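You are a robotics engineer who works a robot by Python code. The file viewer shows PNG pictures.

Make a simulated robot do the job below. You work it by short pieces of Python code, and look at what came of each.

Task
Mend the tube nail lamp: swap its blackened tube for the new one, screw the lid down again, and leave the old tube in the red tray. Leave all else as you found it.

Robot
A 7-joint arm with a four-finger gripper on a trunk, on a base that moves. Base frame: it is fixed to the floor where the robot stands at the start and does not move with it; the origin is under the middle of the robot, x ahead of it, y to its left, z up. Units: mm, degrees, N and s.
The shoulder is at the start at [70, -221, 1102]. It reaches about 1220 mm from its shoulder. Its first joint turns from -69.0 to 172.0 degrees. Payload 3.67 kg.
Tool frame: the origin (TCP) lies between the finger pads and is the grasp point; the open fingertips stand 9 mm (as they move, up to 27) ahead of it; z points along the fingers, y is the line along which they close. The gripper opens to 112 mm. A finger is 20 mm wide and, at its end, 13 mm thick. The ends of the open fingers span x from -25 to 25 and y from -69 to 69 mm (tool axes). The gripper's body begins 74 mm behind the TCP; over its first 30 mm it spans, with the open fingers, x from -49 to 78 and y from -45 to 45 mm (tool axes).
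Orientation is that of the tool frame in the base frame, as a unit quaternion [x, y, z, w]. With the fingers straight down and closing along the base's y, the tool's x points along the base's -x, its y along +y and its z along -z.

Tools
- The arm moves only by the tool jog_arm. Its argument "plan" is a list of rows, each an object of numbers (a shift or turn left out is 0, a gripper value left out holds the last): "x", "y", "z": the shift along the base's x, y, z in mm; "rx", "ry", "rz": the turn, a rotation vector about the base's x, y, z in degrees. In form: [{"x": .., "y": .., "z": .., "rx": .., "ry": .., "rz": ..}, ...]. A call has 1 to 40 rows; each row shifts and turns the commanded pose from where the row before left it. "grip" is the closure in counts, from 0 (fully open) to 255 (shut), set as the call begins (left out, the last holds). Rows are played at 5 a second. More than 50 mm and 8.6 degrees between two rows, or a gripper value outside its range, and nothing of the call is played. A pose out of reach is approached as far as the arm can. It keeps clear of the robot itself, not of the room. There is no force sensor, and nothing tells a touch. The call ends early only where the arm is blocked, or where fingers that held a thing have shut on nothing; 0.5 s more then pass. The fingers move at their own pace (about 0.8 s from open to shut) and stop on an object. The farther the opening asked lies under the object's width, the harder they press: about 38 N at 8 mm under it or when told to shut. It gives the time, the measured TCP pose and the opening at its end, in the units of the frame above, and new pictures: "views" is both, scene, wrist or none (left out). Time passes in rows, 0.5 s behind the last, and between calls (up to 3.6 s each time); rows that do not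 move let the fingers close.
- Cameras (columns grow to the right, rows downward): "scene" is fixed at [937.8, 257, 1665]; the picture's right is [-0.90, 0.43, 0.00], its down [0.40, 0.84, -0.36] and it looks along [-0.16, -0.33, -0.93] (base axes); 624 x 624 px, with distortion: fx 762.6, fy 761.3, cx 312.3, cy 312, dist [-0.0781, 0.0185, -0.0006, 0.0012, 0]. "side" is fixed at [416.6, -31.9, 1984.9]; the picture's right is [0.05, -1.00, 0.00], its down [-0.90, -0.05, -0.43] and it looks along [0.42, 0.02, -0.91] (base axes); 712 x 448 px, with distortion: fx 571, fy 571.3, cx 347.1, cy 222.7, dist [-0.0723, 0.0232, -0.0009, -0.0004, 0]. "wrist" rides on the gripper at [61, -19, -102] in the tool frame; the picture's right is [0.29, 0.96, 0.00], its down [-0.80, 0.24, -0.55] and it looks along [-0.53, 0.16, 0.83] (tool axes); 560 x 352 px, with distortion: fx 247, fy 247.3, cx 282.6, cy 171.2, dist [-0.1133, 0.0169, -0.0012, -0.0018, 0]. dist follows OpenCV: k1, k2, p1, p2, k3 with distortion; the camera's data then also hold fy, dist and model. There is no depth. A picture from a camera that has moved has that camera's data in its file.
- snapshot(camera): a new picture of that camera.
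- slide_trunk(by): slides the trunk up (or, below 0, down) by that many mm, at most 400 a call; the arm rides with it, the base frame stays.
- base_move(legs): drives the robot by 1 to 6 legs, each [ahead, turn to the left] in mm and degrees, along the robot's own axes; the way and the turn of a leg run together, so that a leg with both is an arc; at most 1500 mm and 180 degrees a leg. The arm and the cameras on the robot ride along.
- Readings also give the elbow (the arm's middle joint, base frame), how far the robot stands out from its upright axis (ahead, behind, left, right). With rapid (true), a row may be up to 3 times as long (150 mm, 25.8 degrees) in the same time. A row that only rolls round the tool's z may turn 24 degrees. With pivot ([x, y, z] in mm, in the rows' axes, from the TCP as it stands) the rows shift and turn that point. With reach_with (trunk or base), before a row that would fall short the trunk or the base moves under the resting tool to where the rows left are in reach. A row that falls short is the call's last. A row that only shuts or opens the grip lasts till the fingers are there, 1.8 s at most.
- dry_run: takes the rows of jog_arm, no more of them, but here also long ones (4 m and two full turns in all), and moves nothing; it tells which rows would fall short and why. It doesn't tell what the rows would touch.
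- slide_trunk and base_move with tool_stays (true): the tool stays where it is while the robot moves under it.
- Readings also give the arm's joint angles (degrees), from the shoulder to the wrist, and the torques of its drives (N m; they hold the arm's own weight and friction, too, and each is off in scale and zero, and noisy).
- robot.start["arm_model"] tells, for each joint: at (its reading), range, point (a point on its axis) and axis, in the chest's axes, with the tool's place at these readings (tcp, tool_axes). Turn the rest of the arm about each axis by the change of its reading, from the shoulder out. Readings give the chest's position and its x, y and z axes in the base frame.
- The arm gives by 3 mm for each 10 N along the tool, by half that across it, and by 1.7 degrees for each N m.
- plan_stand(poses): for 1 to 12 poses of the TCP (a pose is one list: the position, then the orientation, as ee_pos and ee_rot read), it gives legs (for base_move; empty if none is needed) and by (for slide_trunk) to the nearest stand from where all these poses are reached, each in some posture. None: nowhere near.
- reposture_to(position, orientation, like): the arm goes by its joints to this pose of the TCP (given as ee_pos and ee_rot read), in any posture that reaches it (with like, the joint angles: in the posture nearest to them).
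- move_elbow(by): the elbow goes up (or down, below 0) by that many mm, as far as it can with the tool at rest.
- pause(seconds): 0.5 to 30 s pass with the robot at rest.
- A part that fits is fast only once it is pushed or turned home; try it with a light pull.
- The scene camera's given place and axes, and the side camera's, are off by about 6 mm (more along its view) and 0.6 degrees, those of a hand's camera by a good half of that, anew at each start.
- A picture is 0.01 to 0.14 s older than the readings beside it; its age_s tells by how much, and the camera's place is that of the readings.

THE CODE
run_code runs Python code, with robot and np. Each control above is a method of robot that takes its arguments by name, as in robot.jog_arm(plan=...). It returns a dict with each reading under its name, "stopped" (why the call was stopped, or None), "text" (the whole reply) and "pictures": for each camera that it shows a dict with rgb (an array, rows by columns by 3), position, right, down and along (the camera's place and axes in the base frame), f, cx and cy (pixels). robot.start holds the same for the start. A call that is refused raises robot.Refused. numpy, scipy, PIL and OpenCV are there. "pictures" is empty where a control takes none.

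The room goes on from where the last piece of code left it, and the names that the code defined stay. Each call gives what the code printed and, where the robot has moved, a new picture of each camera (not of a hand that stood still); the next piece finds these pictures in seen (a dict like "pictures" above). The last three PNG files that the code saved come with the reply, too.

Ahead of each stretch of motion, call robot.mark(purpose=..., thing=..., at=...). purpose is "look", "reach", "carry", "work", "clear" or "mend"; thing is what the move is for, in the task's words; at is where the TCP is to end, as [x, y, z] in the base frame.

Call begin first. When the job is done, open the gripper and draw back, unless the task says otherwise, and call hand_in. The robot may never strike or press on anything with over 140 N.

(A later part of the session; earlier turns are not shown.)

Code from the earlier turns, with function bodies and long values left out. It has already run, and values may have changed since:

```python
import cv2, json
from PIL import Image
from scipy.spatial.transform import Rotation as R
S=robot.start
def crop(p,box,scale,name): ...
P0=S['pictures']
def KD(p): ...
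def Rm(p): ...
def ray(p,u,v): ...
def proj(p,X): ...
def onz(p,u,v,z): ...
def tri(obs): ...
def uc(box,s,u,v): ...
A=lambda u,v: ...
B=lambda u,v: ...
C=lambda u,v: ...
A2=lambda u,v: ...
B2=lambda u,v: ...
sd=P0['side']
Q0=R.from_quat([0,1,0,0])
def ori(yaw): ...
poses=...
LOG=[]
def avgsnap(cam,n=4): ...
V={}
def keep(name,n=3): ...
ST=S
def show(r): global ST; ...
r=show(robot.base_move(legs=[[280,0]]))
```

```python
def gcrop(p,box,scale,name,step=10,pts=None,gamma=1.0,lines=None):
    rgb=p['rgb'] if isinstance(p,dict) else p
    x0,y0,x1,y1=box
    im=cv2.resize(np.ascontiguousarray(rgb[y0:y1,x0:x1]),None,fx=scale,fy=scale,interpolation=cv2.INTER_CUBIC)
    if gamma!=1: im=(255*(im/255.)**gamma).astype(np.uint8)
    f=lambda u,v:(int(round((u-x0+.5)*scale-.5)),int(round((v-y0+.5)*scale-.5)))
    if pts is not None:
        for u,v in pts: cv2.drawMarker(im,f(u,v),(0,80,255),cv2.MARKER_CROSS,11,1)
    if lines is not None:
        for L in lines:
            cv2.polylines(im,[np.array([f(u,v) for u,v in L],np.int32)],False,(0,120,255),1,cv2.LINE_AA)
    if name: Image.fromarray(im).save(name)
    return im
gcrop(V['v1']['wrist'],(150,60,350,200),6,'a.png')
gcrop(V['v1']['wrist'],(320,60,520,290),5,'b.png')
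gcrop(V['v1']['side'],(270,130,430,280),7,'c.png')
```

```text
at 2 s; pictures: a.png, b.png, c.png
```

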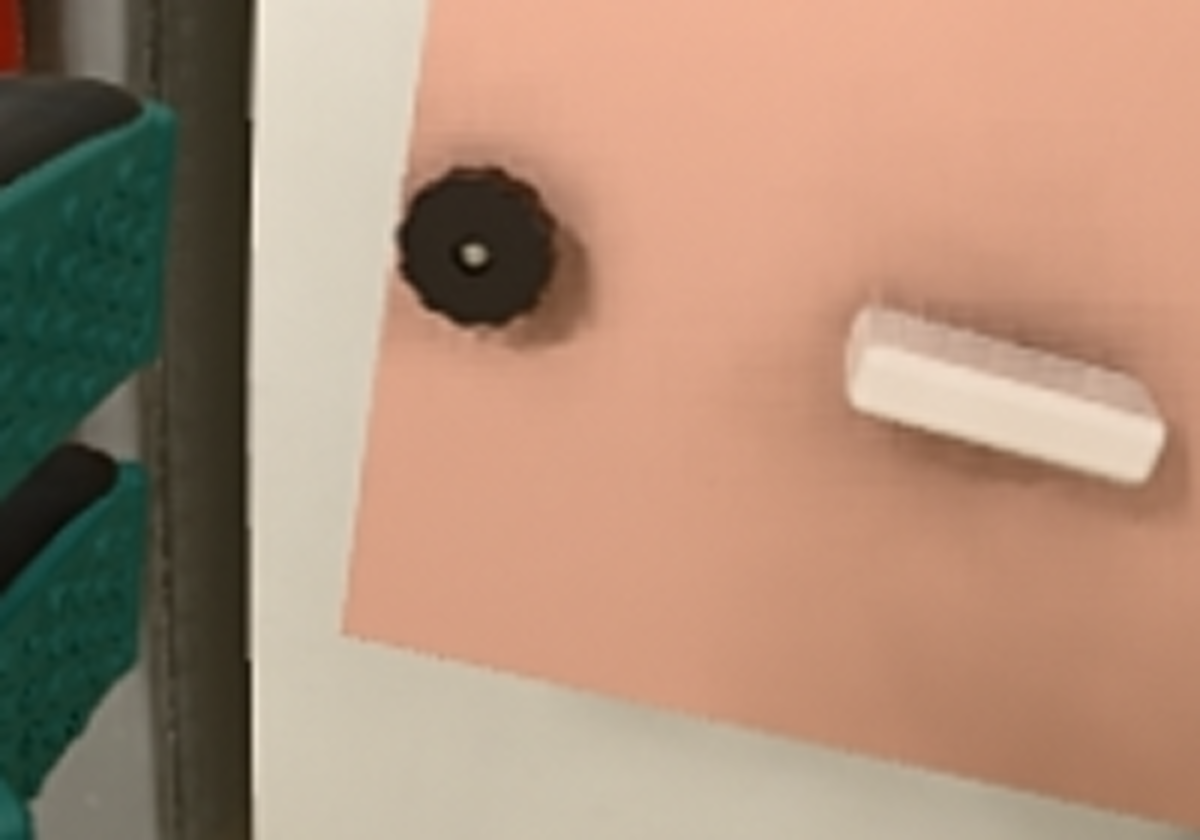

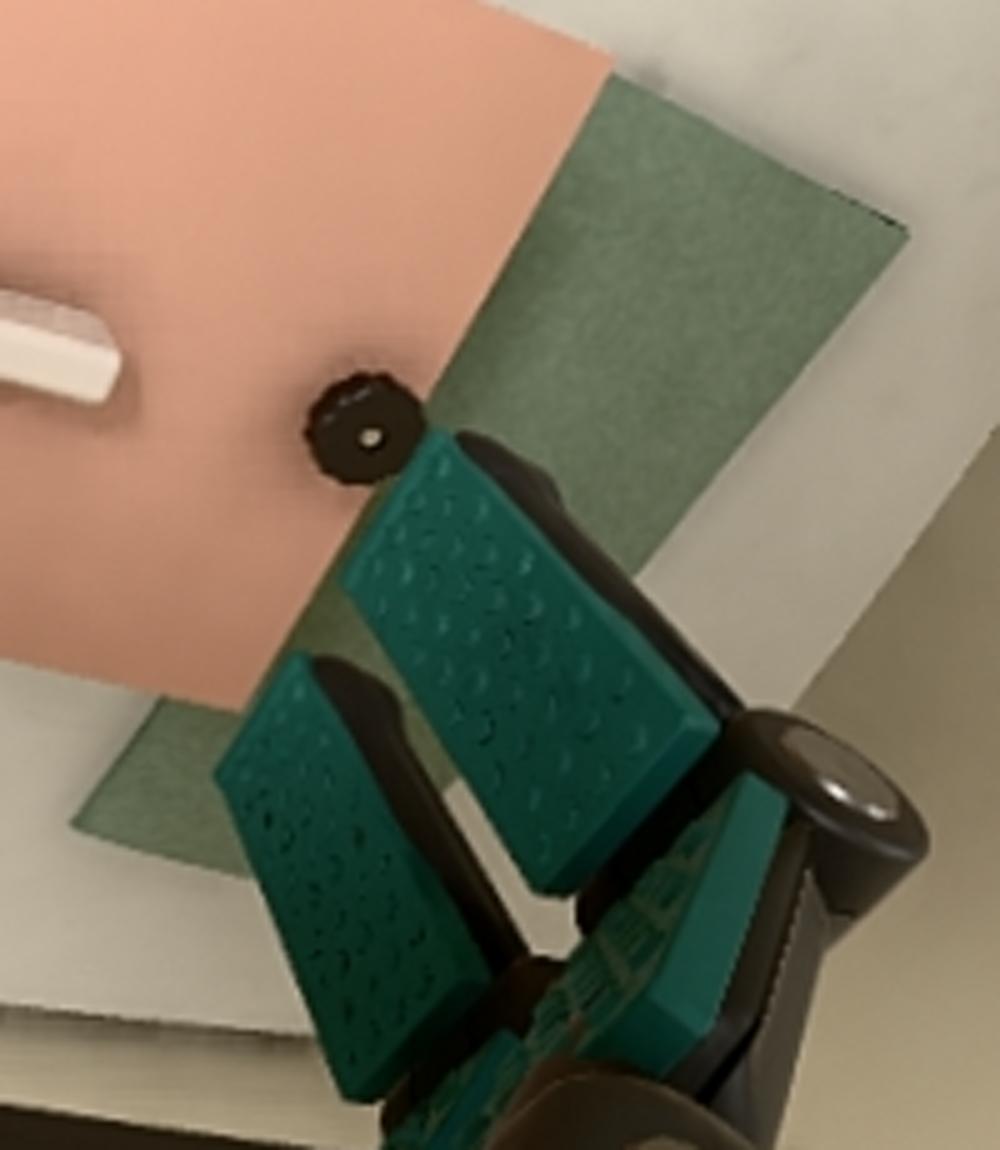

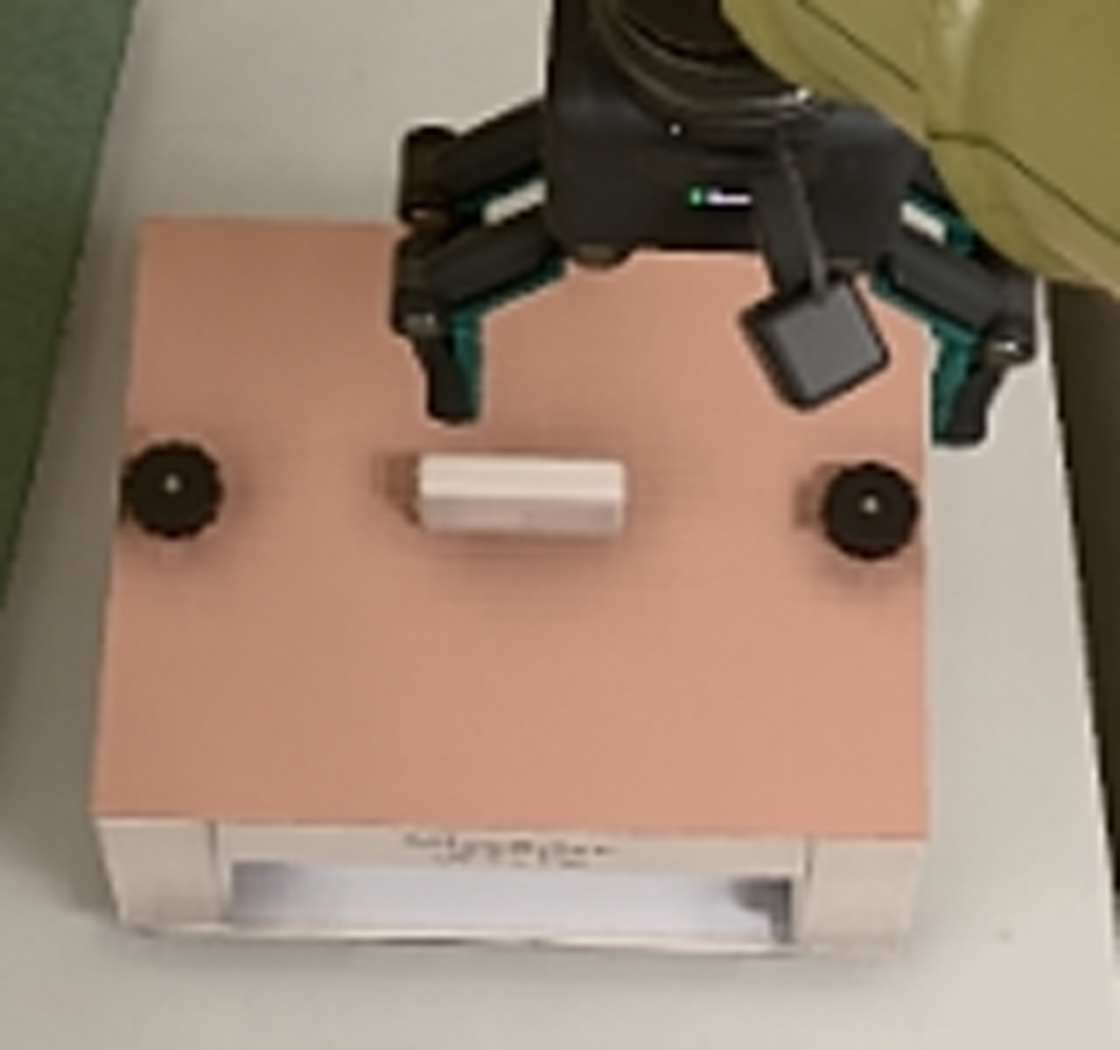

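```python
from scipy.optimize import least_squares
OBS=[]   # view, cam, name, u, v, sigma
def ob(view,cam,name,uv,s=0.5):
    global OBS
    OBS=[o for o in OBS if o[:3]!=(view,cam,name)]
    OBS.append((view,cam,name,float(uv[0]),float(uv[1]),s))
def blob(p,uv,r=3,dark=False):
    g=p['rgb'].astype(float).mean(2); u,v=uv
    for it in range(4):
        x0,y0=int(round(u)),int(round(v)); R_=int(np.ceil(r))
        w=g[y0-R_:y0+R_+1,x0-R_:x0+R_+1].copy(); yy,xx=np.mgrid[y0-R_:y0+R_+1,x0-R_:x0+R_+1]
        if dark: w=-w
        m=np.hypot(xx-u,yy-v)<=r
        lo=np.percentile(w[m],30); w=np.clip(w-lo-0.15*(w[m].max()-lo),0,None)*m
        u,v=(w*xx).sum()/w.sum(),(w*yy).sum()/w.sum()
    return u,v
def mount():
    Rs=[];ts=[]
    for k,v in V.items():
        Rt=R.from_quat(v['st']['ee_rot']); p=v['wrist']
        Rs.append((Rt.inv()*R.from_matrix(Rm(p).T)).as_quat())
    Rmt=R.from_quat(Rs).mean()
    for k,v in V.items():
        p=v['wrist']; Rt=R.from_matrix(Rm(p).T)*Rmt.inv()
        ts.append(Rt.inv().apply(p['position']-np.array(v['st']['ee_pos'])))
    return Rmt,np.mean(ts,0)
CAL={c:np.zeros(6) for c in ('scene','side','wrist')}; DV={}; PT={}
MR,MT=mount()
def toolpose(view,dv=None):
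    v=V[view]; dv=DV.get(view,np.zeros(6)) if dv is None else dv
    Rt=R.from_rotvec(np.radians(dv[3:]))*R.from_matrix(Rm(v['wrist']).T)*MR.inv()
    return np.array(v['st']['ee_pos'])+dv[:3],Rt
def cam(view,c,cal=None,dv=None):
    p=dict(V[view][c]); d=(CAL if cal is None else cal)[c]
    if c=='wrist':
        t,Rt=toolpose(view,dv); Rc=Rt*R.from_rotvec(np.radians(d[3:]))*MR; pos=t+Rt.apply(MT+d[:3])
    else:
        Rc=R.from_rotvec(np.radians(d[3:]))*R.from_matrix(Rm(p).T); pos=p['position']+d[:3]
    M=Rc.as_matrix(); p.update(position=pos,right=M[:,0],down=M[:,1],along=M[:,2]); return p
def fproj(p,X):
    c=Rm(p)@(X-p['position']); x,y=c[0]/c[2],c[1]/c[2]; r2=x*x+y*y; k1,k2,p1,p2,k3=p['dist']
    s=1+k1*r2+k2*r2*r2
    return np.array([p['f']*(x*s+2*p1*x*y+p2*(r2+2*x*x))+p['cx'],p['fy']*(y*s+p1*(r2+2*y*y)+2*p2*x*y)+p['cy']])
CONS=[]
def BA(verbose=True,sp=0.4,sr=0.08):
    global MR,MT
    MR,MT=mount()
    names=sorted({o[2] for o in OBS}); views=sorted({o[0] for o in OBS if o[1]=='wrist' or o[2].startswith('T_')})
    for n in names:
        if n not in PT:
            PT[n]=tri([(cam(o[0],o[1]),o[3],o[4]) for o in OBS if o[2]==n])[0]
    cs=['scene','side','wrist']
    x0=np.concatenate([CAL[c] for c in cs]+[DV.get(v,np.zeros(6)) for v in views]+[PT[n] for n in names])
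    def un(x):
        cal={c:x[6*i:6*i+6] for i,c in enumerate(cs)}; k=18
        dv={v:x[k+6*i:k+6*i+6] for i,v in enumerate(views)}; k+=6*len(views)
        return cal,dv,{n:x[k+3*i:k+3*i+3] for i,n in enumerate(names)}
    def f(x):
        cal,dv,pt=un(x); res=[]; cc={}; tp={}
        for vw,c,n,u,v,s in OBS:
            key=(vw,c) if c=='wrist' else c
            if key not in cc: cc[key]=cam(vw,c,cal,dv.get(vw))
            X=pt[n]
            if n.startswith('T_'):
                if vw not in tp: tp[vw]=toolpose(vw,dv[vw])
                X=tp[vw][0]+tp[vw][1].apply(X)
            res.append((fproj(cc[key],X)-(u,v))/s)
        for c in cs:
            k=0.55 if c=='wrist' else 1
            res.append(cal[c][:3]/(5*k)); res.append(cal[c][3:]/(0.45*k))
        for v in views: res.append(dv[v][:3]/sp); res.append(dv[v][3:]/sr)
        for g in CONS: res.append(np.atleast_1d(g(pt)))
        return np.concatenate(res)
    sol=least_squares(f,x0,loss='soft_l1',f_scale=2,x_scale='jac')
    cal,dv,pt=un(sol.x); CAL.update(cal); DV.update(dv); PT.update(pt)
    sd_=np.sqrt(np.diag(np.linalg.pinv(sol.jac.T@sol.jac))); sc,_,spt=un(sd_)
    r=sol.fun[:2*len(OBS)].reshape(-1,2)
    print('rms',np.sqrt((r**2).mean()))
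    for o,e in zip(OBS,r):
        if np.abs(e).max()>2.2: print('  big',o[:3],e*o[5])
    if verbose:
        for c in cs: print(c,CAL[c],sc[c])
        for v in views: print(v,DV[v])
        for n in names: print(n,PT[n],spt[n])
# observations
sc0,sd0,w0=V['v0']['scene'],V['v0']['side'],V['v0']['wrist']; w1=V['v1']['wrist']; sd1=V['v1']['side']
ob('v0','scene','kR',blob(sc0,A(346,219)[1:],4.5),.25); ob('v0','scene','kL',blob(sc0,A(590,745)[1:],4.5),.25)
ob('v0','side','kR',blob(sd0,B(497,288)[1:]),.35); ob('v0','side','kL',blob(sd0,B(99,276)[1:]),.35)
ob('v0','wrist','kL',C(676,636)[1:],.5)
ob('v1','wrist','kR',blob(w1,uc((150,60),6,473,254),4),.25); ob('v1','wrist','kL',blob(w1,uc((320,60),5,371,437),4),.25)
for n,a,b in [('FR',(591,87),(531,478)),('FL',(889,666),(53,466)),('BR',(73,311),(528,137)),('BL',(333,938),(82,124))]:
    ob('v0','scene',n,A(*a)[1:]); ob('v0','side',n,B(*b)[1:])
ob('v0','wrist','FR',C(102,298)[1:]); ob('v0','wrist','FL',C(820,441)[1:])
ob('v1','wrist','BR',uc((150,60),6,341,634)); ob('v1','wrist','FL',uc((320,60),5,616,61)); ob('v1','wrist','BL',uc((320,60),5,238,711))
ob('v1','wrist','g4',uc((320,60),5,910,233),.7); ob('v1','wrist','g2',uc((320,60),5,70,825),.7)
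ob('v0','side','g4',(196,253.5),.8); ob('v0','side','g2',(289,128.6),.7); ob('v0','scene','g2',(37.5,605.5),.8)
ob('v0','scene','s1',blob(sc0,(338,392),6,True)); ob('v0','side','s1',blob(sd0,(307,282.5),4,True)); ob('v0','wrist','s1',blob(w0,(320.5,178.5),4,True)); ob('v1','wrist','s1',blob(w1,(391.5,16),6,True))
ob('v0','side','s2',blob(sd0,(317.5,124),5,True)); ob('v1','wrist','s2',blob(w1,(300.5,223.5),5,True))
ob('v0','side','s3',blob(sd0,(320,102.5),4,True),.7); ob('v1','wrist','s3',blob(w1,(291,242.5),3.5,True),.7)
CONS=[lambda p:np.array([p['FR'][2]-p['FL'][2],p['FR'][2]-p['BR'][2],p['BL'][2]-p['FL'][2],p['s1'][2]-p['s2'][2],p['s3'][2]-p['s2'][2],p['kR'][2]-p['kL'][2]])/0.3]
BA()
w=cam('v1','wrist'); t,Rt=toolpose('v1')
def toolray(p,view,u,v):
    t,Rt=toolpose(view); o,d=ray(p,u,v); return Rt.inv().apply(o-t),Rt.inv().apply(d)
for uv,y in [(uc((320,60),5,432,427),56.15),(uc((320,60),5,340,584),56.15),(uc((320,60),5,294,655),56.15),(uc((320,60),5,213,775),56.15),(uc((320,60),5,688,715),56.15),(uc((320,60),5,533,890),56.15),(uc((150,60),6,177,112),-56.15),(uc((150,60),6,163,358),-56.15),(uc((150,60),6,147,466),-56.15),(uc((150,60),6,138,662),-56.15)]:
    o,d=toolray(w,'v1',*uv); print(o+d*(y-o[1])/d[1])
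```

```text
rms 0.37870310195739165
scene [-1.15  2.69 10.32  0.15  0.48  0.2 ] [3.43 3.56 3.49 0.26 0.25 0.18]
side [-0.56 -0.73  0.4  -0.13 -0.07  0.25] [3.65 3.9  3.85 0.21 0.2  0.18]
wrist [-0.47 -0.54  2.51  0.1  -0.09 -0.03] [2.4  2.44 2.81 0.2  0.16 0.15]
v0 [ 0.1   0.11  0.16  0.02 -0.03  0.02]
v1 [-0.09 -0.12 -0.22 -0.02  0.02 -0.02]
BL [1041.12  120.23  949.56] [2.82 2.76 3.32]
BR [1047.28 -115.36  949.5 ] [2.89 2.78 3.32]
FL [846.57 115.69 949.5 ] [2.64 2.7  3.31]
FR [ 851.49 -118.97  949.47] [2.71 2.74 3.3 ]
g2 [1184.82  145.74  856.76] [3.56 3.07 4.61]
g4 [854.26 311.58 859.45] [3.04 3.81 4.72]
kL [944.16 101.21 963.23] [2.64 2.67 3.32]
kR [ 949.08 -100.55  963.26] [2.68 2.69 3.33]
s1 [807.52  71.1  849.83] [2.77 2.81 3.64]
s2 [1206.83   79.78  849.85] [3.74 3.15 3.65]
s3 [1271.18   79.55  849.85] [4.18 3.34 3.66]
[24.6  56.15  9.05]
[ 4.95 56.15  8.13]
[-5.34 56.15  8.22]
[-25.08  56.15   8.7 ]
[ 25.42  56.15 -36.62]
[  6.2   56.15 -36.46]
[ 24.88 -56.15   7.55]
[  4.63 -56.15   9.17]
[ -4.25 -56.15   7.23]
[-24.76 -56.15   8.09]
at 2 s; pictures: none, as the robot has not moved
```

```python
from scipy.spatial.transform import Slerp
CMD={'p':np.array(ST['ee_pos'],float),'R':toolpose('v1',np.zeros(6))[1]}
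def cnt(w): return int(round(np.clip(255*(1-w/112.3),0,255)))
def rows_from(ps,Rs):
    rows=[];p0=CMD['p'];R0=CMD['R']
    for p,Rr in zip(ps,Rs):
        d=p-p0; rv=np.degrees((Rr*R0.inv()).as_rotvec())
        rows.append(dict(x=float(d[0]),y=float(d[1]),z=float(d[2]),rx=float(rv[0]),ry=float(rv[1]),rz=float(rv[2]))); p0=p;R0=Rr
    return rows
def ease(n,a=2):
    w=np.minimum(1,np.minimum(np.arange(1,n+1),np.arange(n,0,-1))/(a+0.5)); return np.cumsum(w)/w.sum()
def path(pts,Rend=None,step=40,astep=8.3,rspan=(0,1),smooth=3):
    P=np.array([CMD['p']]+[np.array(p,float) for p in pts])
    for i in range(smooth if len(P)>2 else 0):
        Q=[P[0]]
        for j,(a,b) in enumerate(zip(P[:-1],P[1:])):
            if j>0: Q.append(.75*a+.25*b)
            if j<len(P)-2: Q.append(.25*a+.75*b)
        P=np.array(Q+[P[-1]])
    s=np.r_[0,np.cumsum(np.linalg.norm(np.diff(P,axis=0),axis=1))]; L=max(s[-1],1e-9)
    Rend=CMD['R'] if Rend is None else Rend
    rv=(Rend*CMD['R'].inv()).as_rotvec()
    for n in range(1,41):
        t=ease(n); ps=np.array([np.interp(t*L,s,P[:,k]) for k in range(3)]).T
        tr=np.clip((t-rspan[0])/(rspan[1]-rspan[0]),0,1)
        if np.diff(np.r_[0,t]).max()*L<=step and np.diff(np.r_[0,tr]).max()*np.degrees(np.linalg.norm(rv))<=astep: break
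    else: raise Exception('too long')
    return ps,[R.from_rotvec(rv*k)*CMD['R'] for k in tr]
def play(ps,Rs,grip=None,**kw):
    rows=rows_from(ps,Rs)
    if grip is not None: kw['grip']=grip
    r=robot.jog_arm(plan=rows,**kw)
    CMD['p']=np.array(ps[-1],float);CMD['R']=Rs[-1]
    show(r); print('  rows',len(rows),'meas-cmd',np.array(r['ee_pos'])-CMD['p'],np.degrees((R.from_quat(r['ee_rot'])*CMD['R'].inv()).as_rotvec()))
    if r['stopped']: print(r['text'])
    return r
def go(pts,Rend=None,grip=None,**kw):
    return play(*path(pts,Rend,**kw),grip=grip)
def squeeze(g,n=1): return play([CMD['p']]*n,[CMD['R']]*n,grip=g)
ps,Rs=path([[949,-100.5,1080],[949,-100.5,1015]],ori(-135))
rows=rows_from(ps,Rs)
print(robot.dry_run(plan=rows+[dict(z=-38)]+[dict(rz=45)]*7)['text'])
```

```text
every row is in reach
at 2 s; pictures: scene, wrist, side
```

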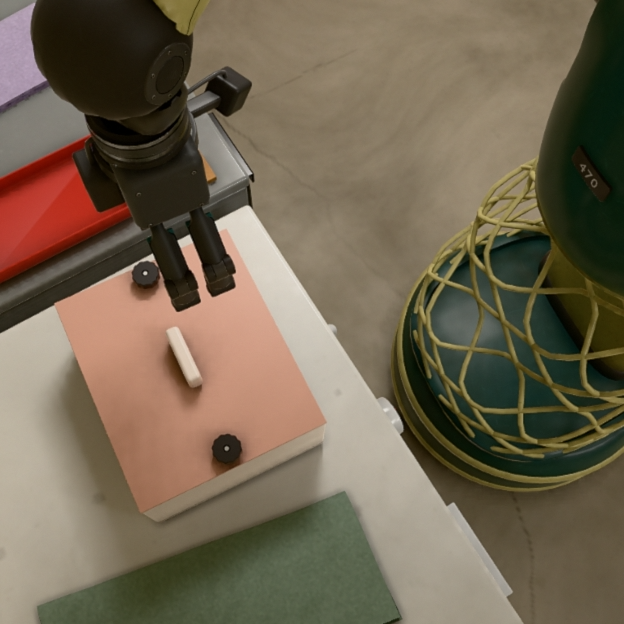

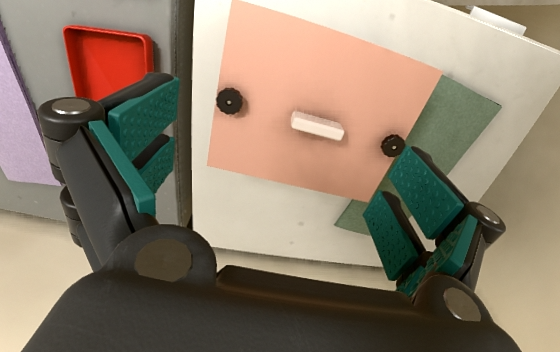

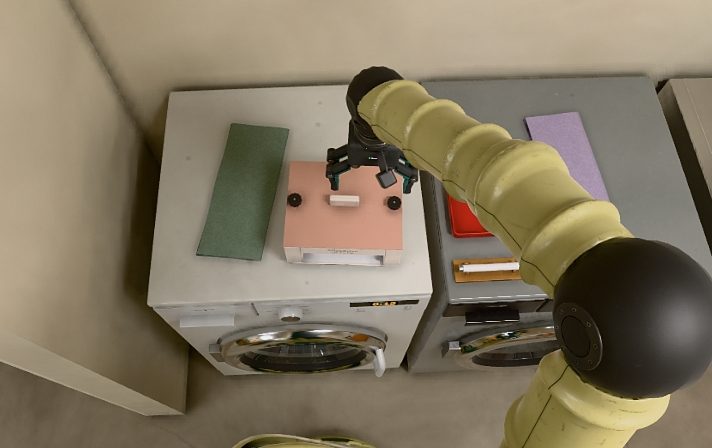

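```python
robot.mark(purpose='reach',thing="right lid screw",at=[949,-100.5,978])
r=play(ps,Rs,grip=cnt(46))
keep('v2')
gcrop(V['v2']['wrist'],(0,0,560,352),2.5,'a.png',pts=proj(cam('v2','wrist'),[PT[n] for n in ('kR','FR','BR')]))
gcrop(V['v2']['scene'],(40,150,260,350),5,'b.png')
gcrop(V['v2']['side'],(320,120,460,240),7,'c.png')
```

```text
stopped None t 6.1 pos [949.5, -99.6, 1012.9] rotvec [   0.36   -0.03 -135.18] w 45.7
  q [156.2, -11.7, 4.9, 111.3, 12.2, -44.2, 135.9] tau [32.17, 6.23, -3.39, -12.45, 0.4, -0.55, -0.42]
  rows 18 meas-cmd [ 0.5  0.9 -2.1] [-0.27 -0.24 -0.18]
at 6 s; pictures: scene, wrist, side, a.png, b.png, c.png
```

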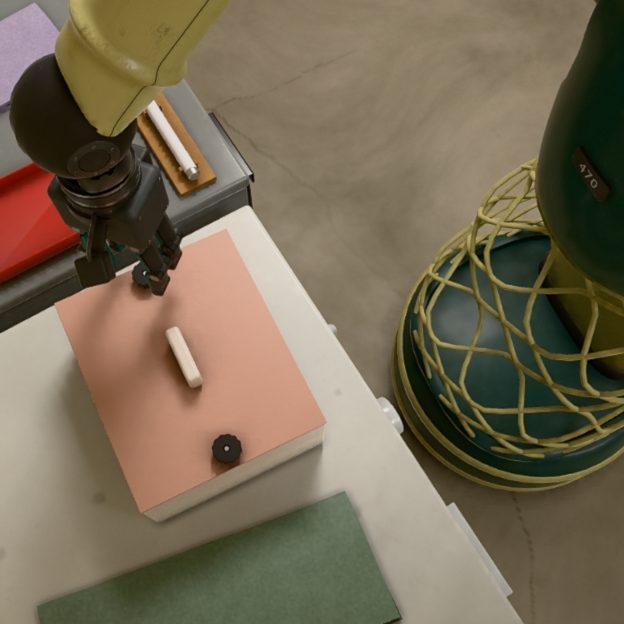

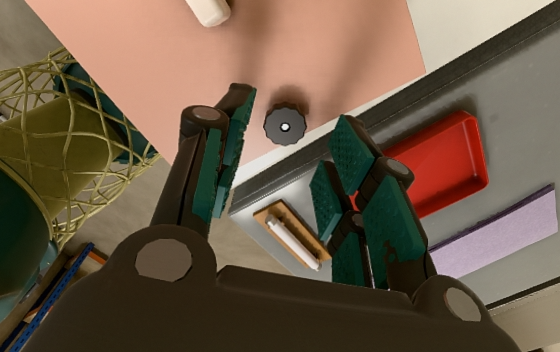

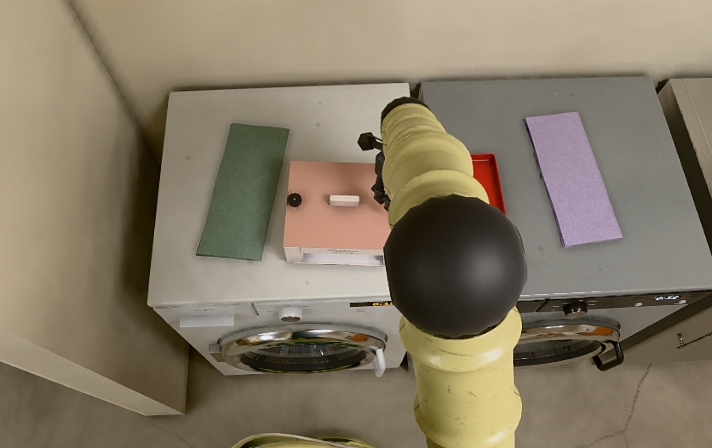

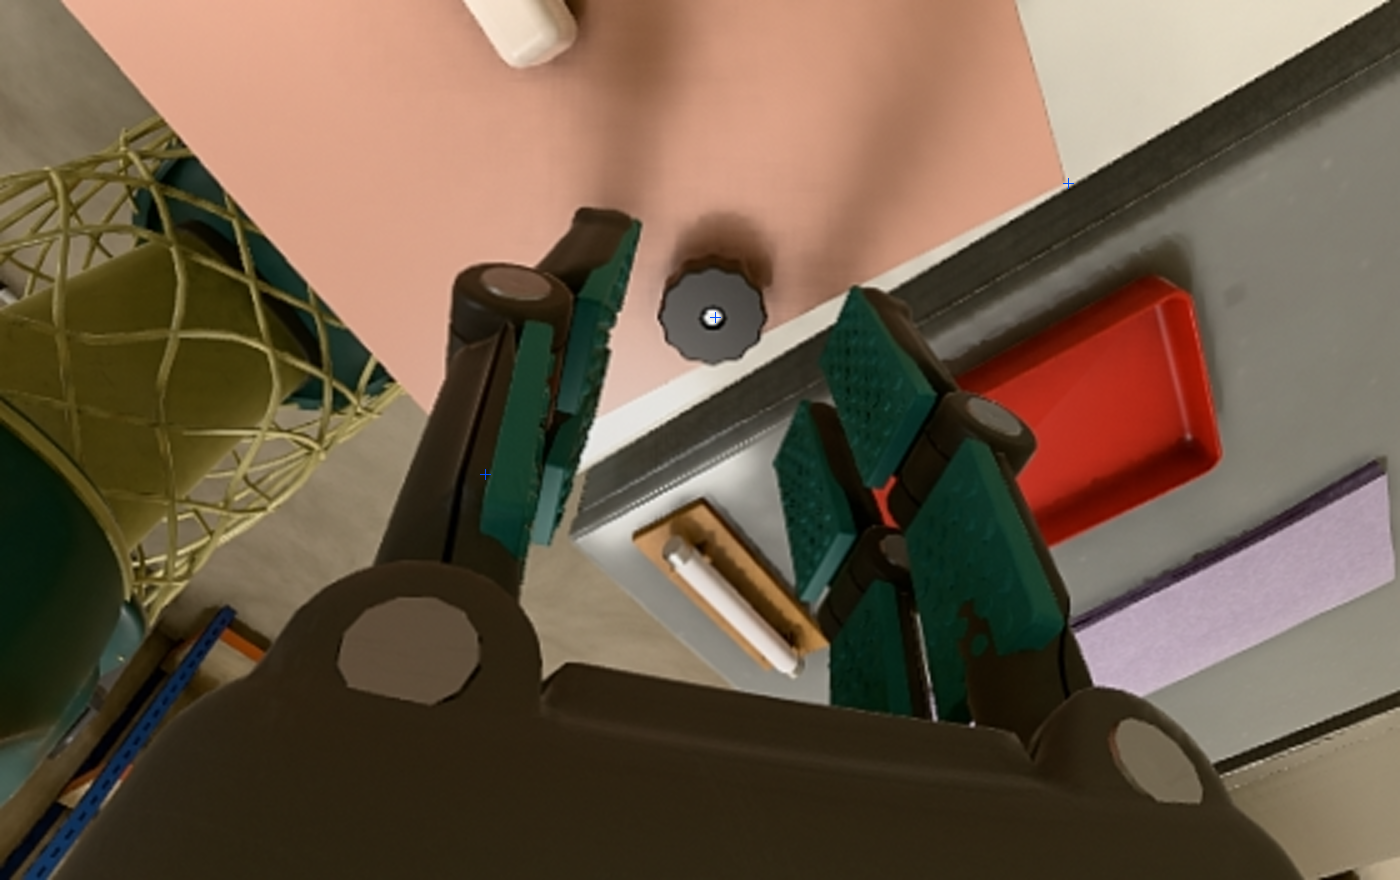

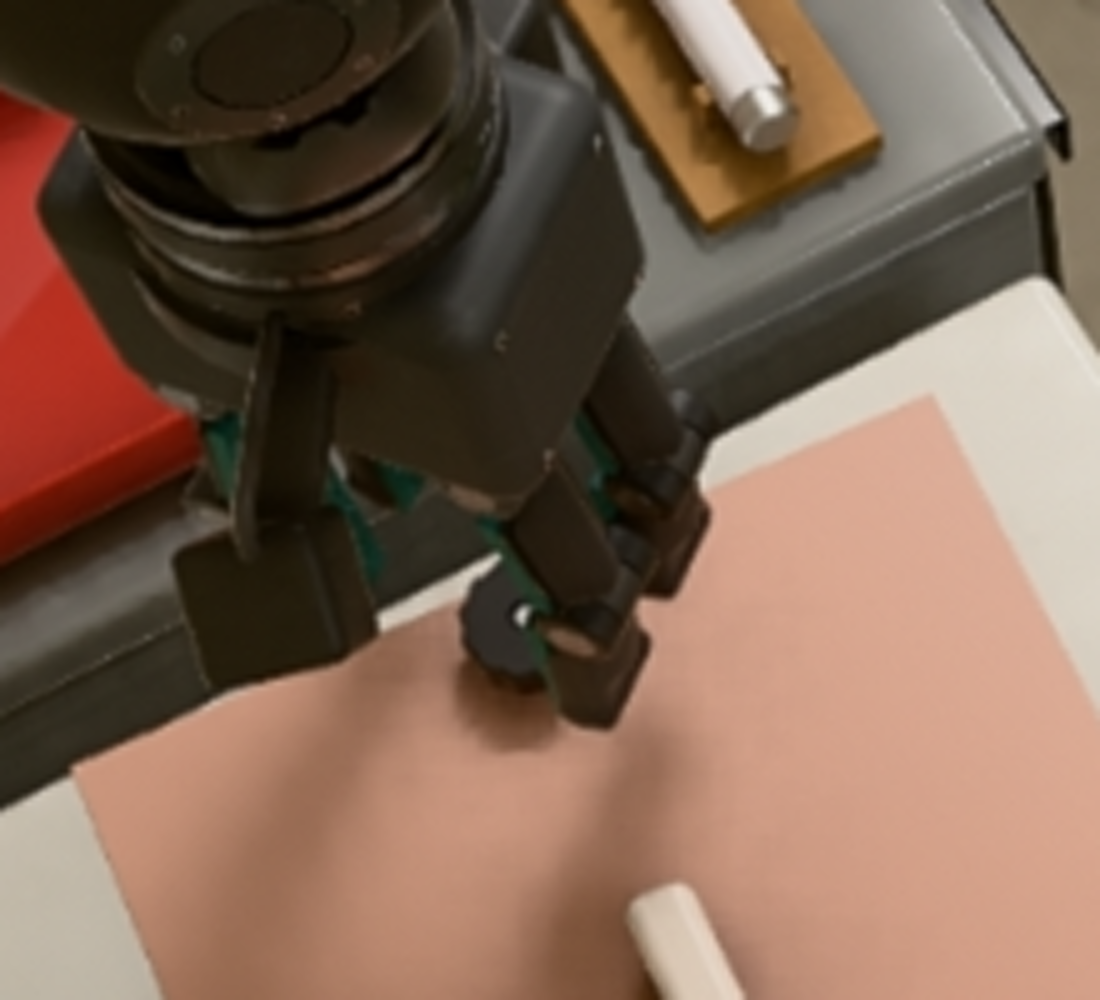

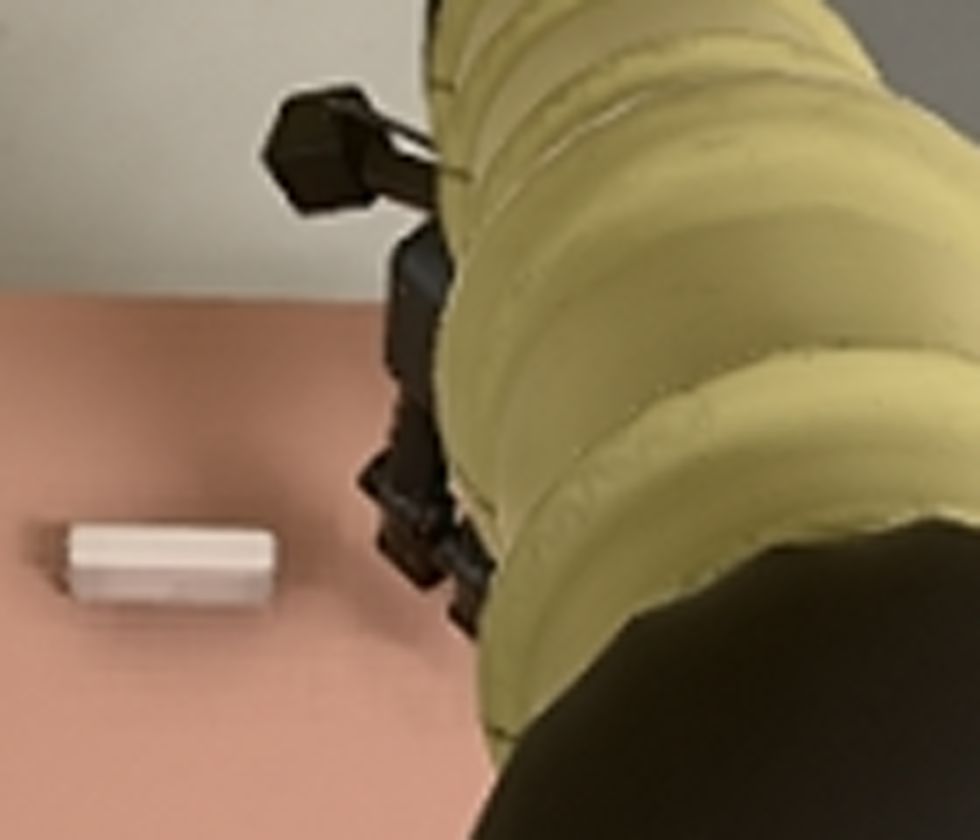

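```python
w2=V['v2']['wrist']; F=lambda u,v:uc((0,0),2.5,u,v)
ob('v2','wrist','kR',blob(w2,F(713,317),5.5),.25); ob('v2','wrist','BR',F(1067,186),.6)
for n,a,b in [('bBR',(130,272),(820,170)),('bFR',(362,157),(860,385)),('bFL',(745,750),(157,418)),('bBL',(500,872),(130,205))]:
    ob('v0','scene',n,A2(*a)[1:]); ob('v0','side',n,B2(*b)[1:])
ob('v2','wrist','bFL',F(632,539),.7); ob('v2','wrist','bBL',F(704,502),.7)
tips={'T_a':(uc((320,60),5,432,427),(25,56.15,8.6)),'T_b':(uc((320,60),5,340,584),(5,56.15,8.6)),'T_c':(uc((320,60),5,294,655),(-5,56.15,8.6)),'T_d':(uc((320,60),5,213,775),(-25,56.15,8.6)),
'T_e':(uc((150,60),6,177,112),(25,-56.15,8.6)),'T_f':(uc((150,60),6,163,358),(5,-56.15,8.6)),'T_g':(uc((150,60),6,147,466),(-5,-56.15,8.6)),'T_h':(uc((150,60),6,138,662),(-25,-56.15,8.6))}
for n,(uv,X) in tips.items(): ob('v1','wrist',n,uv,.7); PT[n]=np.array(X,float)
CONS.append(lambda p:np.concatenate([(p[n]-tips[n][1])/np.array([.4,.5,.8]) for n in tips]))
CONS.append(lambda p:np.array([p['bFR'][2]-p['bFL'][2],p['bFR'][2]-p['bBR'][2],p['bBL'][2]-p['bFL'][2]])/0.3)
BA()
w=cam('v2','wrist')
gcrop(w,(220,70,390,250),6,'a.png')
gcrop(w,(255,90,315,155),14,'b.png',gamma=.6)
```

```text
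rms 0.35392853243183364
scene [-1.51  2.56  9.88  0.16  0.47  0.18] [2.54 2.2  2.43 0.18 0.19 0.15]
side [-0.73  0.17  0.61 -0.19 -0.06  0.26] [3.37 3.63 3.52 0.17 0.18 0.15]
wrist [-0.32 -0.72  2.88  0.14 -0.09 -0.03] [0.37 0.47 0.49 0.14 0.13 0.12]
v0 [ 0.11  0.13  0.18  0.02 -0.04  0.02]
v1 [-0.14 -0.07 -0.24 -0.02  0.03 -0.03]
v2 [ 0.04 -0.07  0.    0.01  0.01  0.02]
BL [1040.85  120.22  949.51] [0.87 0.82 1.06]
BR [1046.92 -115.58  949.5 ] [0.66 0.66 1.06]
FL [846.39 115.73 949.46] [0.73 0.74 1.03]
FR [ 851.26 -118.82  949.45] [0.63 0.65 1.03]
T_a [24.96 56.04  8.75] [0.31 0.42 0.63]
T_b [ 5.05 56.3   8.44] [0.33 0.42 0.61]
T_c [-5.04 56.22  8.37] [0.34 0.41 0.61]
T_d [-24.91  56.22   8.75] [0.35 0.4  0.59]
T_e [ 24.87 -56.18   8.4 ] [0.31 0.36 0.7 ]
T_f [  5.   -55.91   8.8 ] [0.33 0.36 0.65]
T_g [ -4.93 -56.32   8.62] [0.34 0.35 0.63]
T_h [-24.99 -56.13   8.65] [0.36 0.35 0.6 ]
bBL [ 872.62 -235.02  856.46] [0.77 1.09 1.81]
bBR [ 887.96 -383.77  856.5 ] [1.07 1.55 1.84]
bFL [ 824.08 -239.56  856.49] [0.83 1.1  1.81]
bFR [ 839.61 -389.26  856.5 ] [1.1  1.57 1.82]
g2 [1184.55  145.65  856.65] [1.77 1.23 2.94]
g4 [854.1  311.62 859.08] [1.47 2.6  3.09]
kL [943.93 101.24 963.13] [0.62 0.64 0.97]
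kR [ 948.8  -100.32  963.16] [0.37 0.45 0.96]
s1 [807.36  71.16 849.62] [0.78 0.77 1.54]
s2 [1206.64   79.77  849.63] [1.84 1.3  1.57]
s3 [1271.     79.54  849.64] [2.38 1.64 1.59]
at 6 s; pictures: a.png, b.png
```

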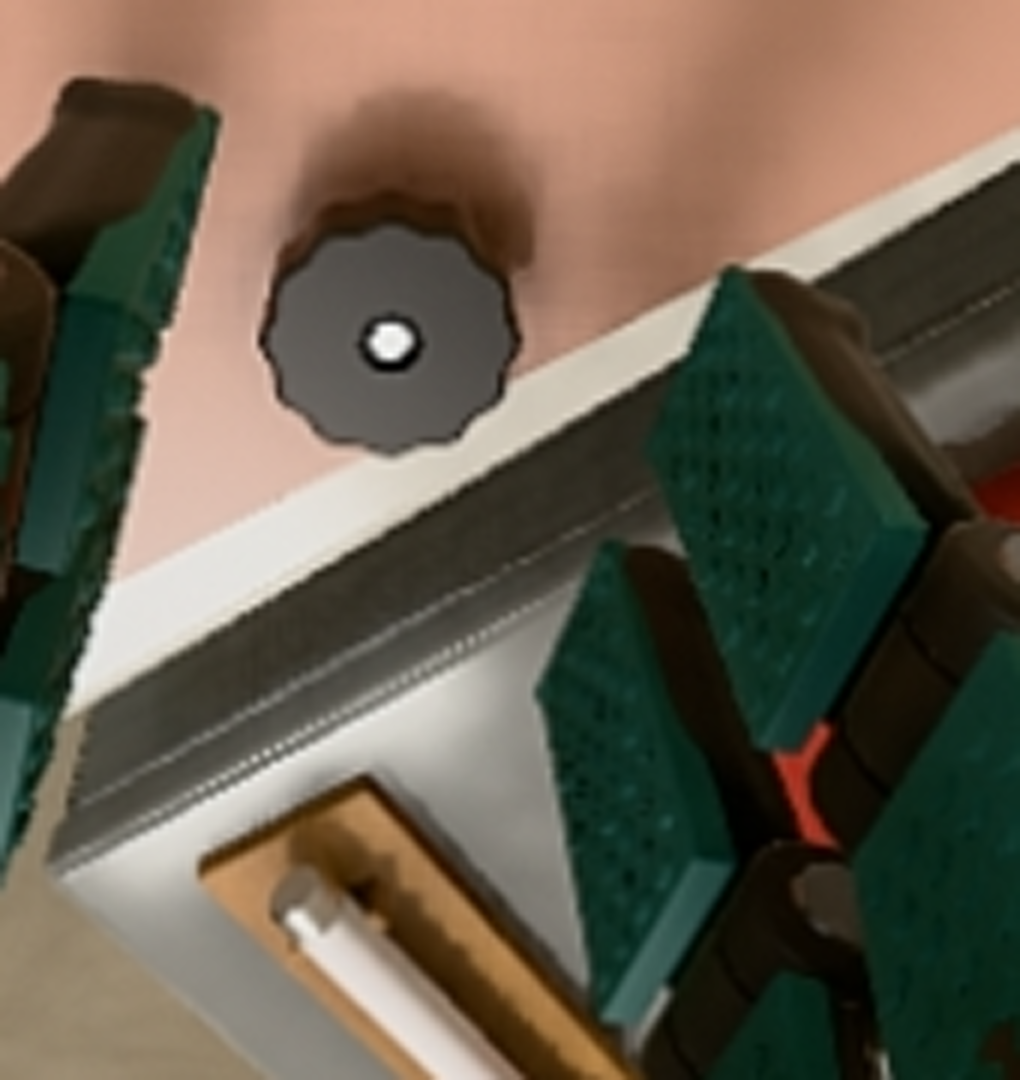

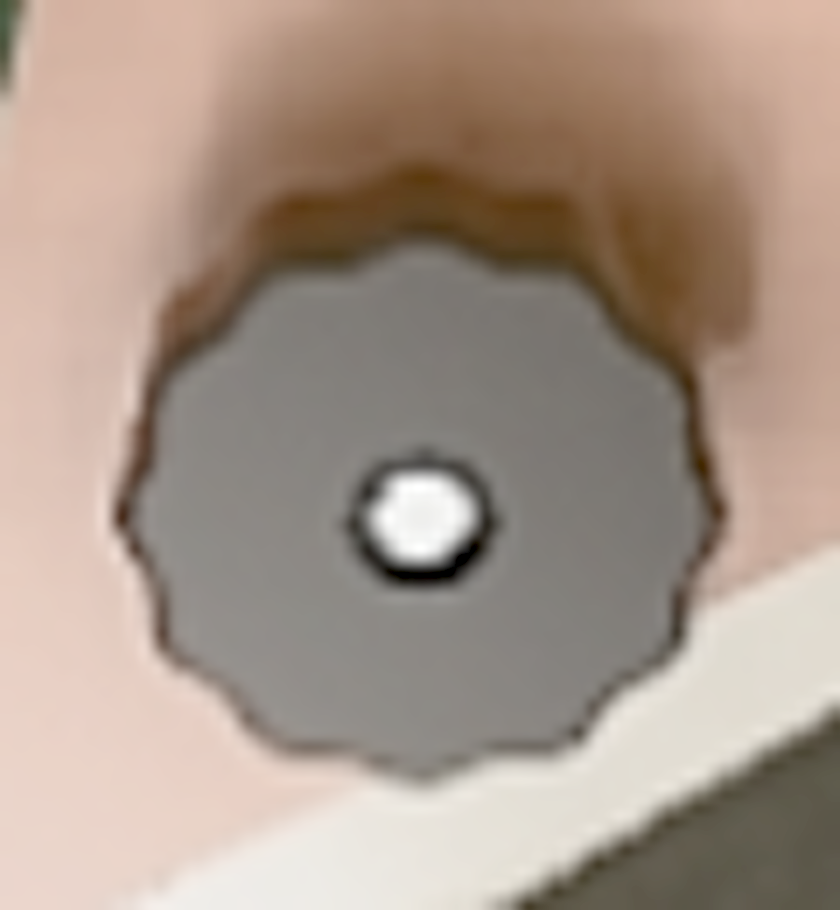

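```python
G=lambda u,v:uc((255,90),14,u,v)
for uv in [(115,515),(725,515),(425,787),(425,232)]: 
    X=onz(w,*G(*uv),963); print(X,np.linalg.norm(X[:2]-PT['kR'][:2]))
Xt=onz(w,*G(425,232),963)
for z in (958,956,954,952): print(z,onz(w,*G(425,160),z)-Xt)
H=lambda u,v:uc((220,70),6,u,v)
for uv,y in [((728,264),22.85),((644,445),22.85),((605,541),22.85),((535,692),22.85),((219,113),-22.85)]:
    o,d=toolray(w,'v2',*H(*uv)); print(o+d*(y-o[1])/d[1], o+d*(25.5-o[2])/d[2])
# handle
print('handle', tri([A(428,386),B(356,272),(cam('v1','wrist'),)+uc((150,60),6,857,376)]))
sc=cam('v0','scene'); sdc=cam('v0','side'); w1c=cam('v1','wrist')
print(tri([(sc,)+A(425,382)[1:],(sdc,)+uc((270,130),7,624,477),(w1c,)+uc((150,60),6,857,376),(w,)+F(540,55)]))
print(tri([(sc,)+A(492,534)[1:],(sdc,)+uc((270,130),7,420,474),(w1c,)+uc((150,60),6,1156,455)]))
print(toolpose('v2')[0],(toolpose('v2')[1]*ori(-135).inv()).as_rotvec(degrees=True))
```

```text
[936.22 -93.5  963.  ] 14.301342887032755
[ 961.24 -106.95  963.  ] 14.100530746906188
[ 942.21 -112.95  963.  ] 14.251618495265227
[955.31 -88.34 963.  ] 13.636304975477522
958 [ 0.83  1.45 -5.  ]
956 [ 0.55  0.87 -7.  ]
954 [ 0.26  0.29 -9.  ]
952 [ -0.02  -0.29 -11.  ]
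[25.11 22.85 25.34] [25.07 22.9  25.5 ]
[ 5.7  22.85 26.35] [ 6.07 22.56 25.5 ]
[-4.82 22.85 25.29] [-4.93 22.92 25.5 ]
[-24.66  22.85  25.86] [-24.41  22.73  25.5 ]
[ 30.69 -22.85   4.72] [ 24.72 -23.41  25.5 ]
handle (array([950. , -28.6, 969.7]), [2.0, 0.7, 1.4])
(array([946.9, -29.1, 974.6]), [1.2, 0.8, 0.3, 1.0])
(array([945. ,  29. , 975.4]), [0.5, 0.4, 0.4])
[ 949.54  -99.67 1012.9 ] [-0.29 -0.17 -0.14]
at 6 s; pictures: none, as the robot has not moved
```

```python
CMD['p'],CMD['R']=toolpose('v2')
r=go([[948.8,-100.3,979]],ori(-135),step=14)
keep('v3')
w=cam('v3','wrist'); uv=blob(w,proj(w,PT['kR'])[0],6.5); print(uv,proj(w,PT['kR']),onz(w,*uv,963.15))
gcrop(w,(200,60,420,260),5,'a.png',pts=proj(w,PT['kR']))
```

```text
stopped None t 7.3 pos [949.4, -103.1, 979.1] rotvec [  -0.38    0.28 -134.97] w 45.7
  q [153.4, -11.4, 4.8, 112.1, 13.0, -40.9, 134.9] tau [33.66, 4.57, -3.66, -12.81, 0.5, -0.59, -0.28]
  rows 4 meas-cmd [ 0.6 -2.8  0.1] [0.47 0.07 0.03]
(np.float64(284.09076479046104), np.float64(148.2353695325871)) [[282.83 147.21]] [ 949.09 -101.17  963.15]
at 7 s; pictures: scene, wrist, side, a.png
```

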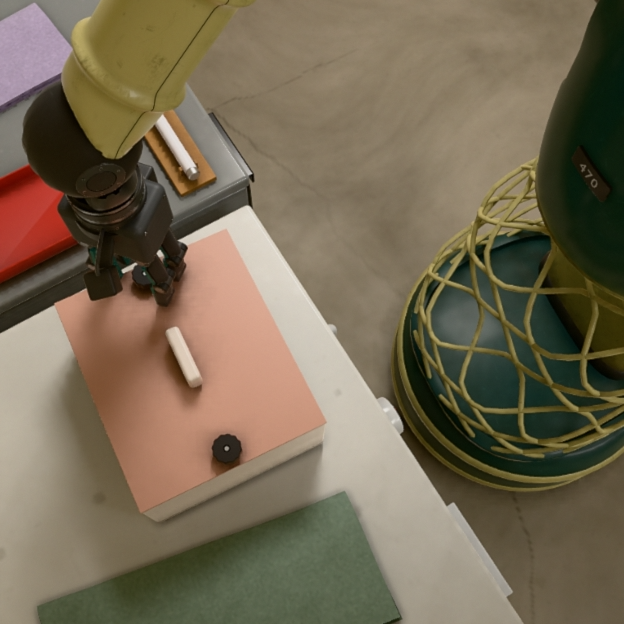

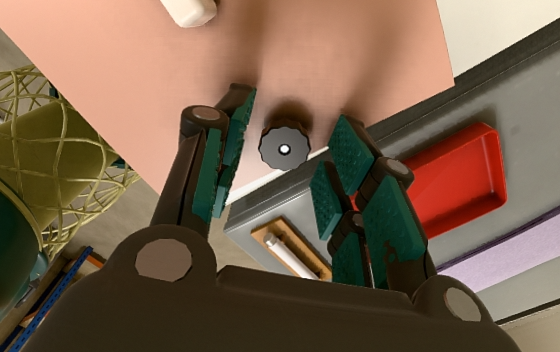

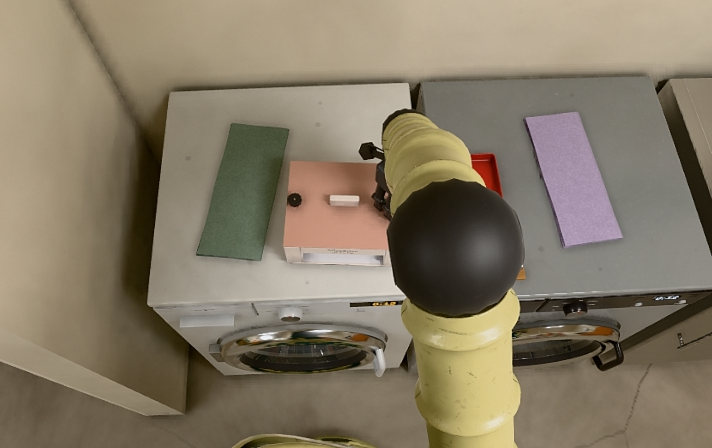

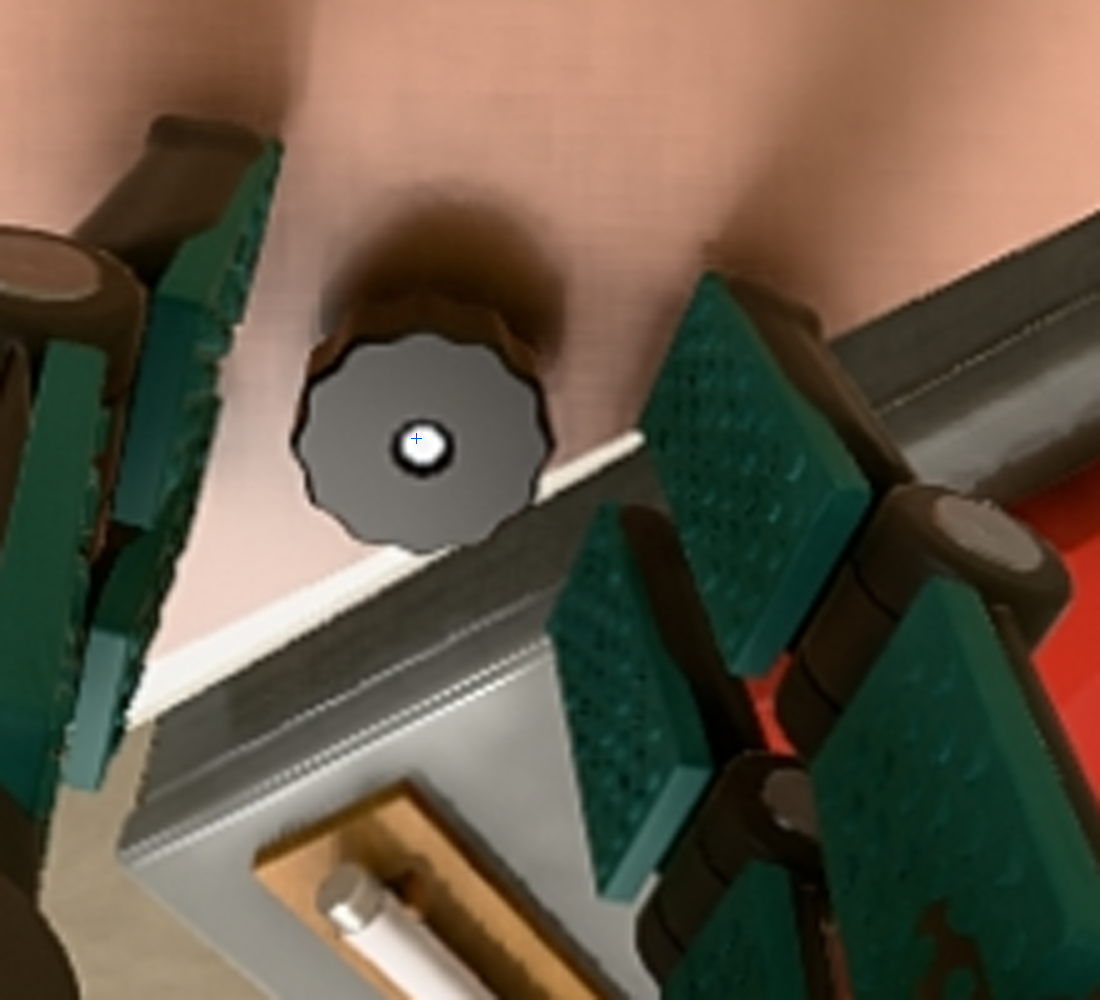

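```python
ob('v3','wrist','kR',uv,.25); ob('v3','wrist','bFL',uc((200,60),5,251,862),.7); ob('v3','wrist','bBL',uc((200,60),5,405,788),.7)
ob('v2','wrist','bFL',H(195,871),.7); ob('v2','wrist','bBL',H(366,783),.7)
def corner(p,uv,win=4):
    g=p['rgb'].astype(np.float32); g=(g[...,0]-g[...,1])/(g.sum(2)+1)*600
    c=cv2.cornerSubPix(np.ascontiguousarray(g),np.array([[uv]],np.float32),(win,win),(-1,-1),(3,40,.01))[0,0]; return c
print(proj(w,PT['BR']),corner(w,proj(w,PT['BR'])[0]))
ob('v3','wrist','BR',corner(w,proj(w,PT['BR'])[0]),.6)
BA(False,sp=.7,sr=.15); print(DV,PT['kR'],CAL)
t,Rt=toolpose('v3'); print(t,(Rt*ori(-135).inv()).as_rotvec(degrees=True),'knob in tool',Rt.inv().apply(PT['kR']-t))
gcrop(w,(420,50,490,110),10,'a.png',pts=proj(cam('v3','wrist'),PT['BR']))
for l in LOG: print(l['chest position'],l['robot x, y, heading'],l['trunk travel left (down, up)'])
```

```text
[[456.34  83.29]] [456.18  84.95]
rms 0.325407866864935
{'v0': array([ 0.19,  0.12,  0.19,  0.01, -0.04,  0.02]), 'v1': array([-0.07, -0.27, -0.45, -0.05,  0.04, -0.13]), 'v2': array([ 0.06, -0.47, -0.15,  0.02,  0.  ,  0.07]), 'v3': array([-0.14,  0.62,  0.25, -0.06,  0.02,  0.04])} [ 948.78 -100.69  962.98] {'scene': array([-1.35,  0.92, 10.5 ,  0.27,  0.43,  0.06]), 'side': array([-0.55,  0.02,  0.48, -0.13, -0.05,  0.14]), 'wrist': array([-0.77, -1.3 ,  2.98,  0.11, -0.1 , -0.01])}
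[ 949.26 -102.48  979.35] [ 0.46  0.1  -0.01] knob in tool [ 0.84 -1.49 16.38]
[277.6, -0.2, 1102.8] [277.8, -1.5, 0.2] [-550.0, 290.0]
[277.6, 0.3, 1102.8] [280.1, 1.4, 0.5] [-550.0, 290.0]
[277.7, -0.4, 1102.8] [280.1, 1.4, 0.5] [-550.0, 290.0]
at 7 s; pictures: a.png
```

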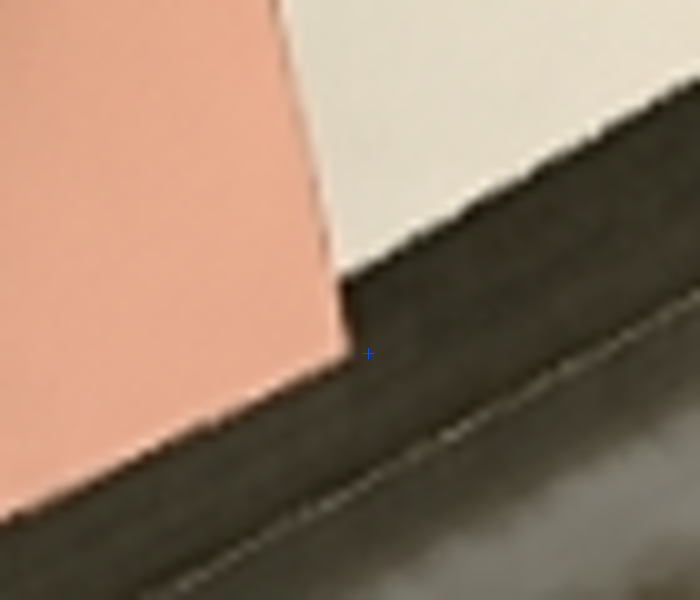

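```python
ob('v3','wrist','BR',uc((420,50),10,351,356),.5)
BA(False,sp=.7,sr=.15); print(DV,PT['kR'],CAL)
t,Rt=toolpose('v3'); print(t,(Rt*ori(-135).inv()).as_rotvec(degrees=True),'knob in tool',Rt.inv().apply(PT['kR']-t))
gcrop(V['v2']['wrist'],(390,45,460,105),10,'a.png',pts=proj(cam('v2','wrist'),PT['BR']))
```

```text
rms 0.33477619600580666
{'v0': array([ 0.14,  0.11,  0.15,  0.01, -0.02,  0.02]), 'v1': array([-0.09, -0.32, -0.61, -0.06,  0.03, -0.13]), 'v2': array([-0.  , -0.57, -0.36,  0.02,  0.03,  0.07]), 'v3': array([-0.01,  0.83,  0.66, -0.05, -0.02,  0.02])} [ 948.72 -100.83  962.6 ] {'scene': array([-1.21,  0.96, 10.53,  0.28,  0.44,  0.06]), 'side': array([-0.53,  0.09,  0.75, -0.14, -0.03,  0.13]), 'wrist': array([-0.81, -1.29,  2.91,  0.11, -0.06, -0.  ])}
[ 949.39 -102.27  979.76] [ 0.46  0.06 -0.02] knob in tool [ 0.45 -1.39 17.17]
at 7 s; pictures: a.png
```

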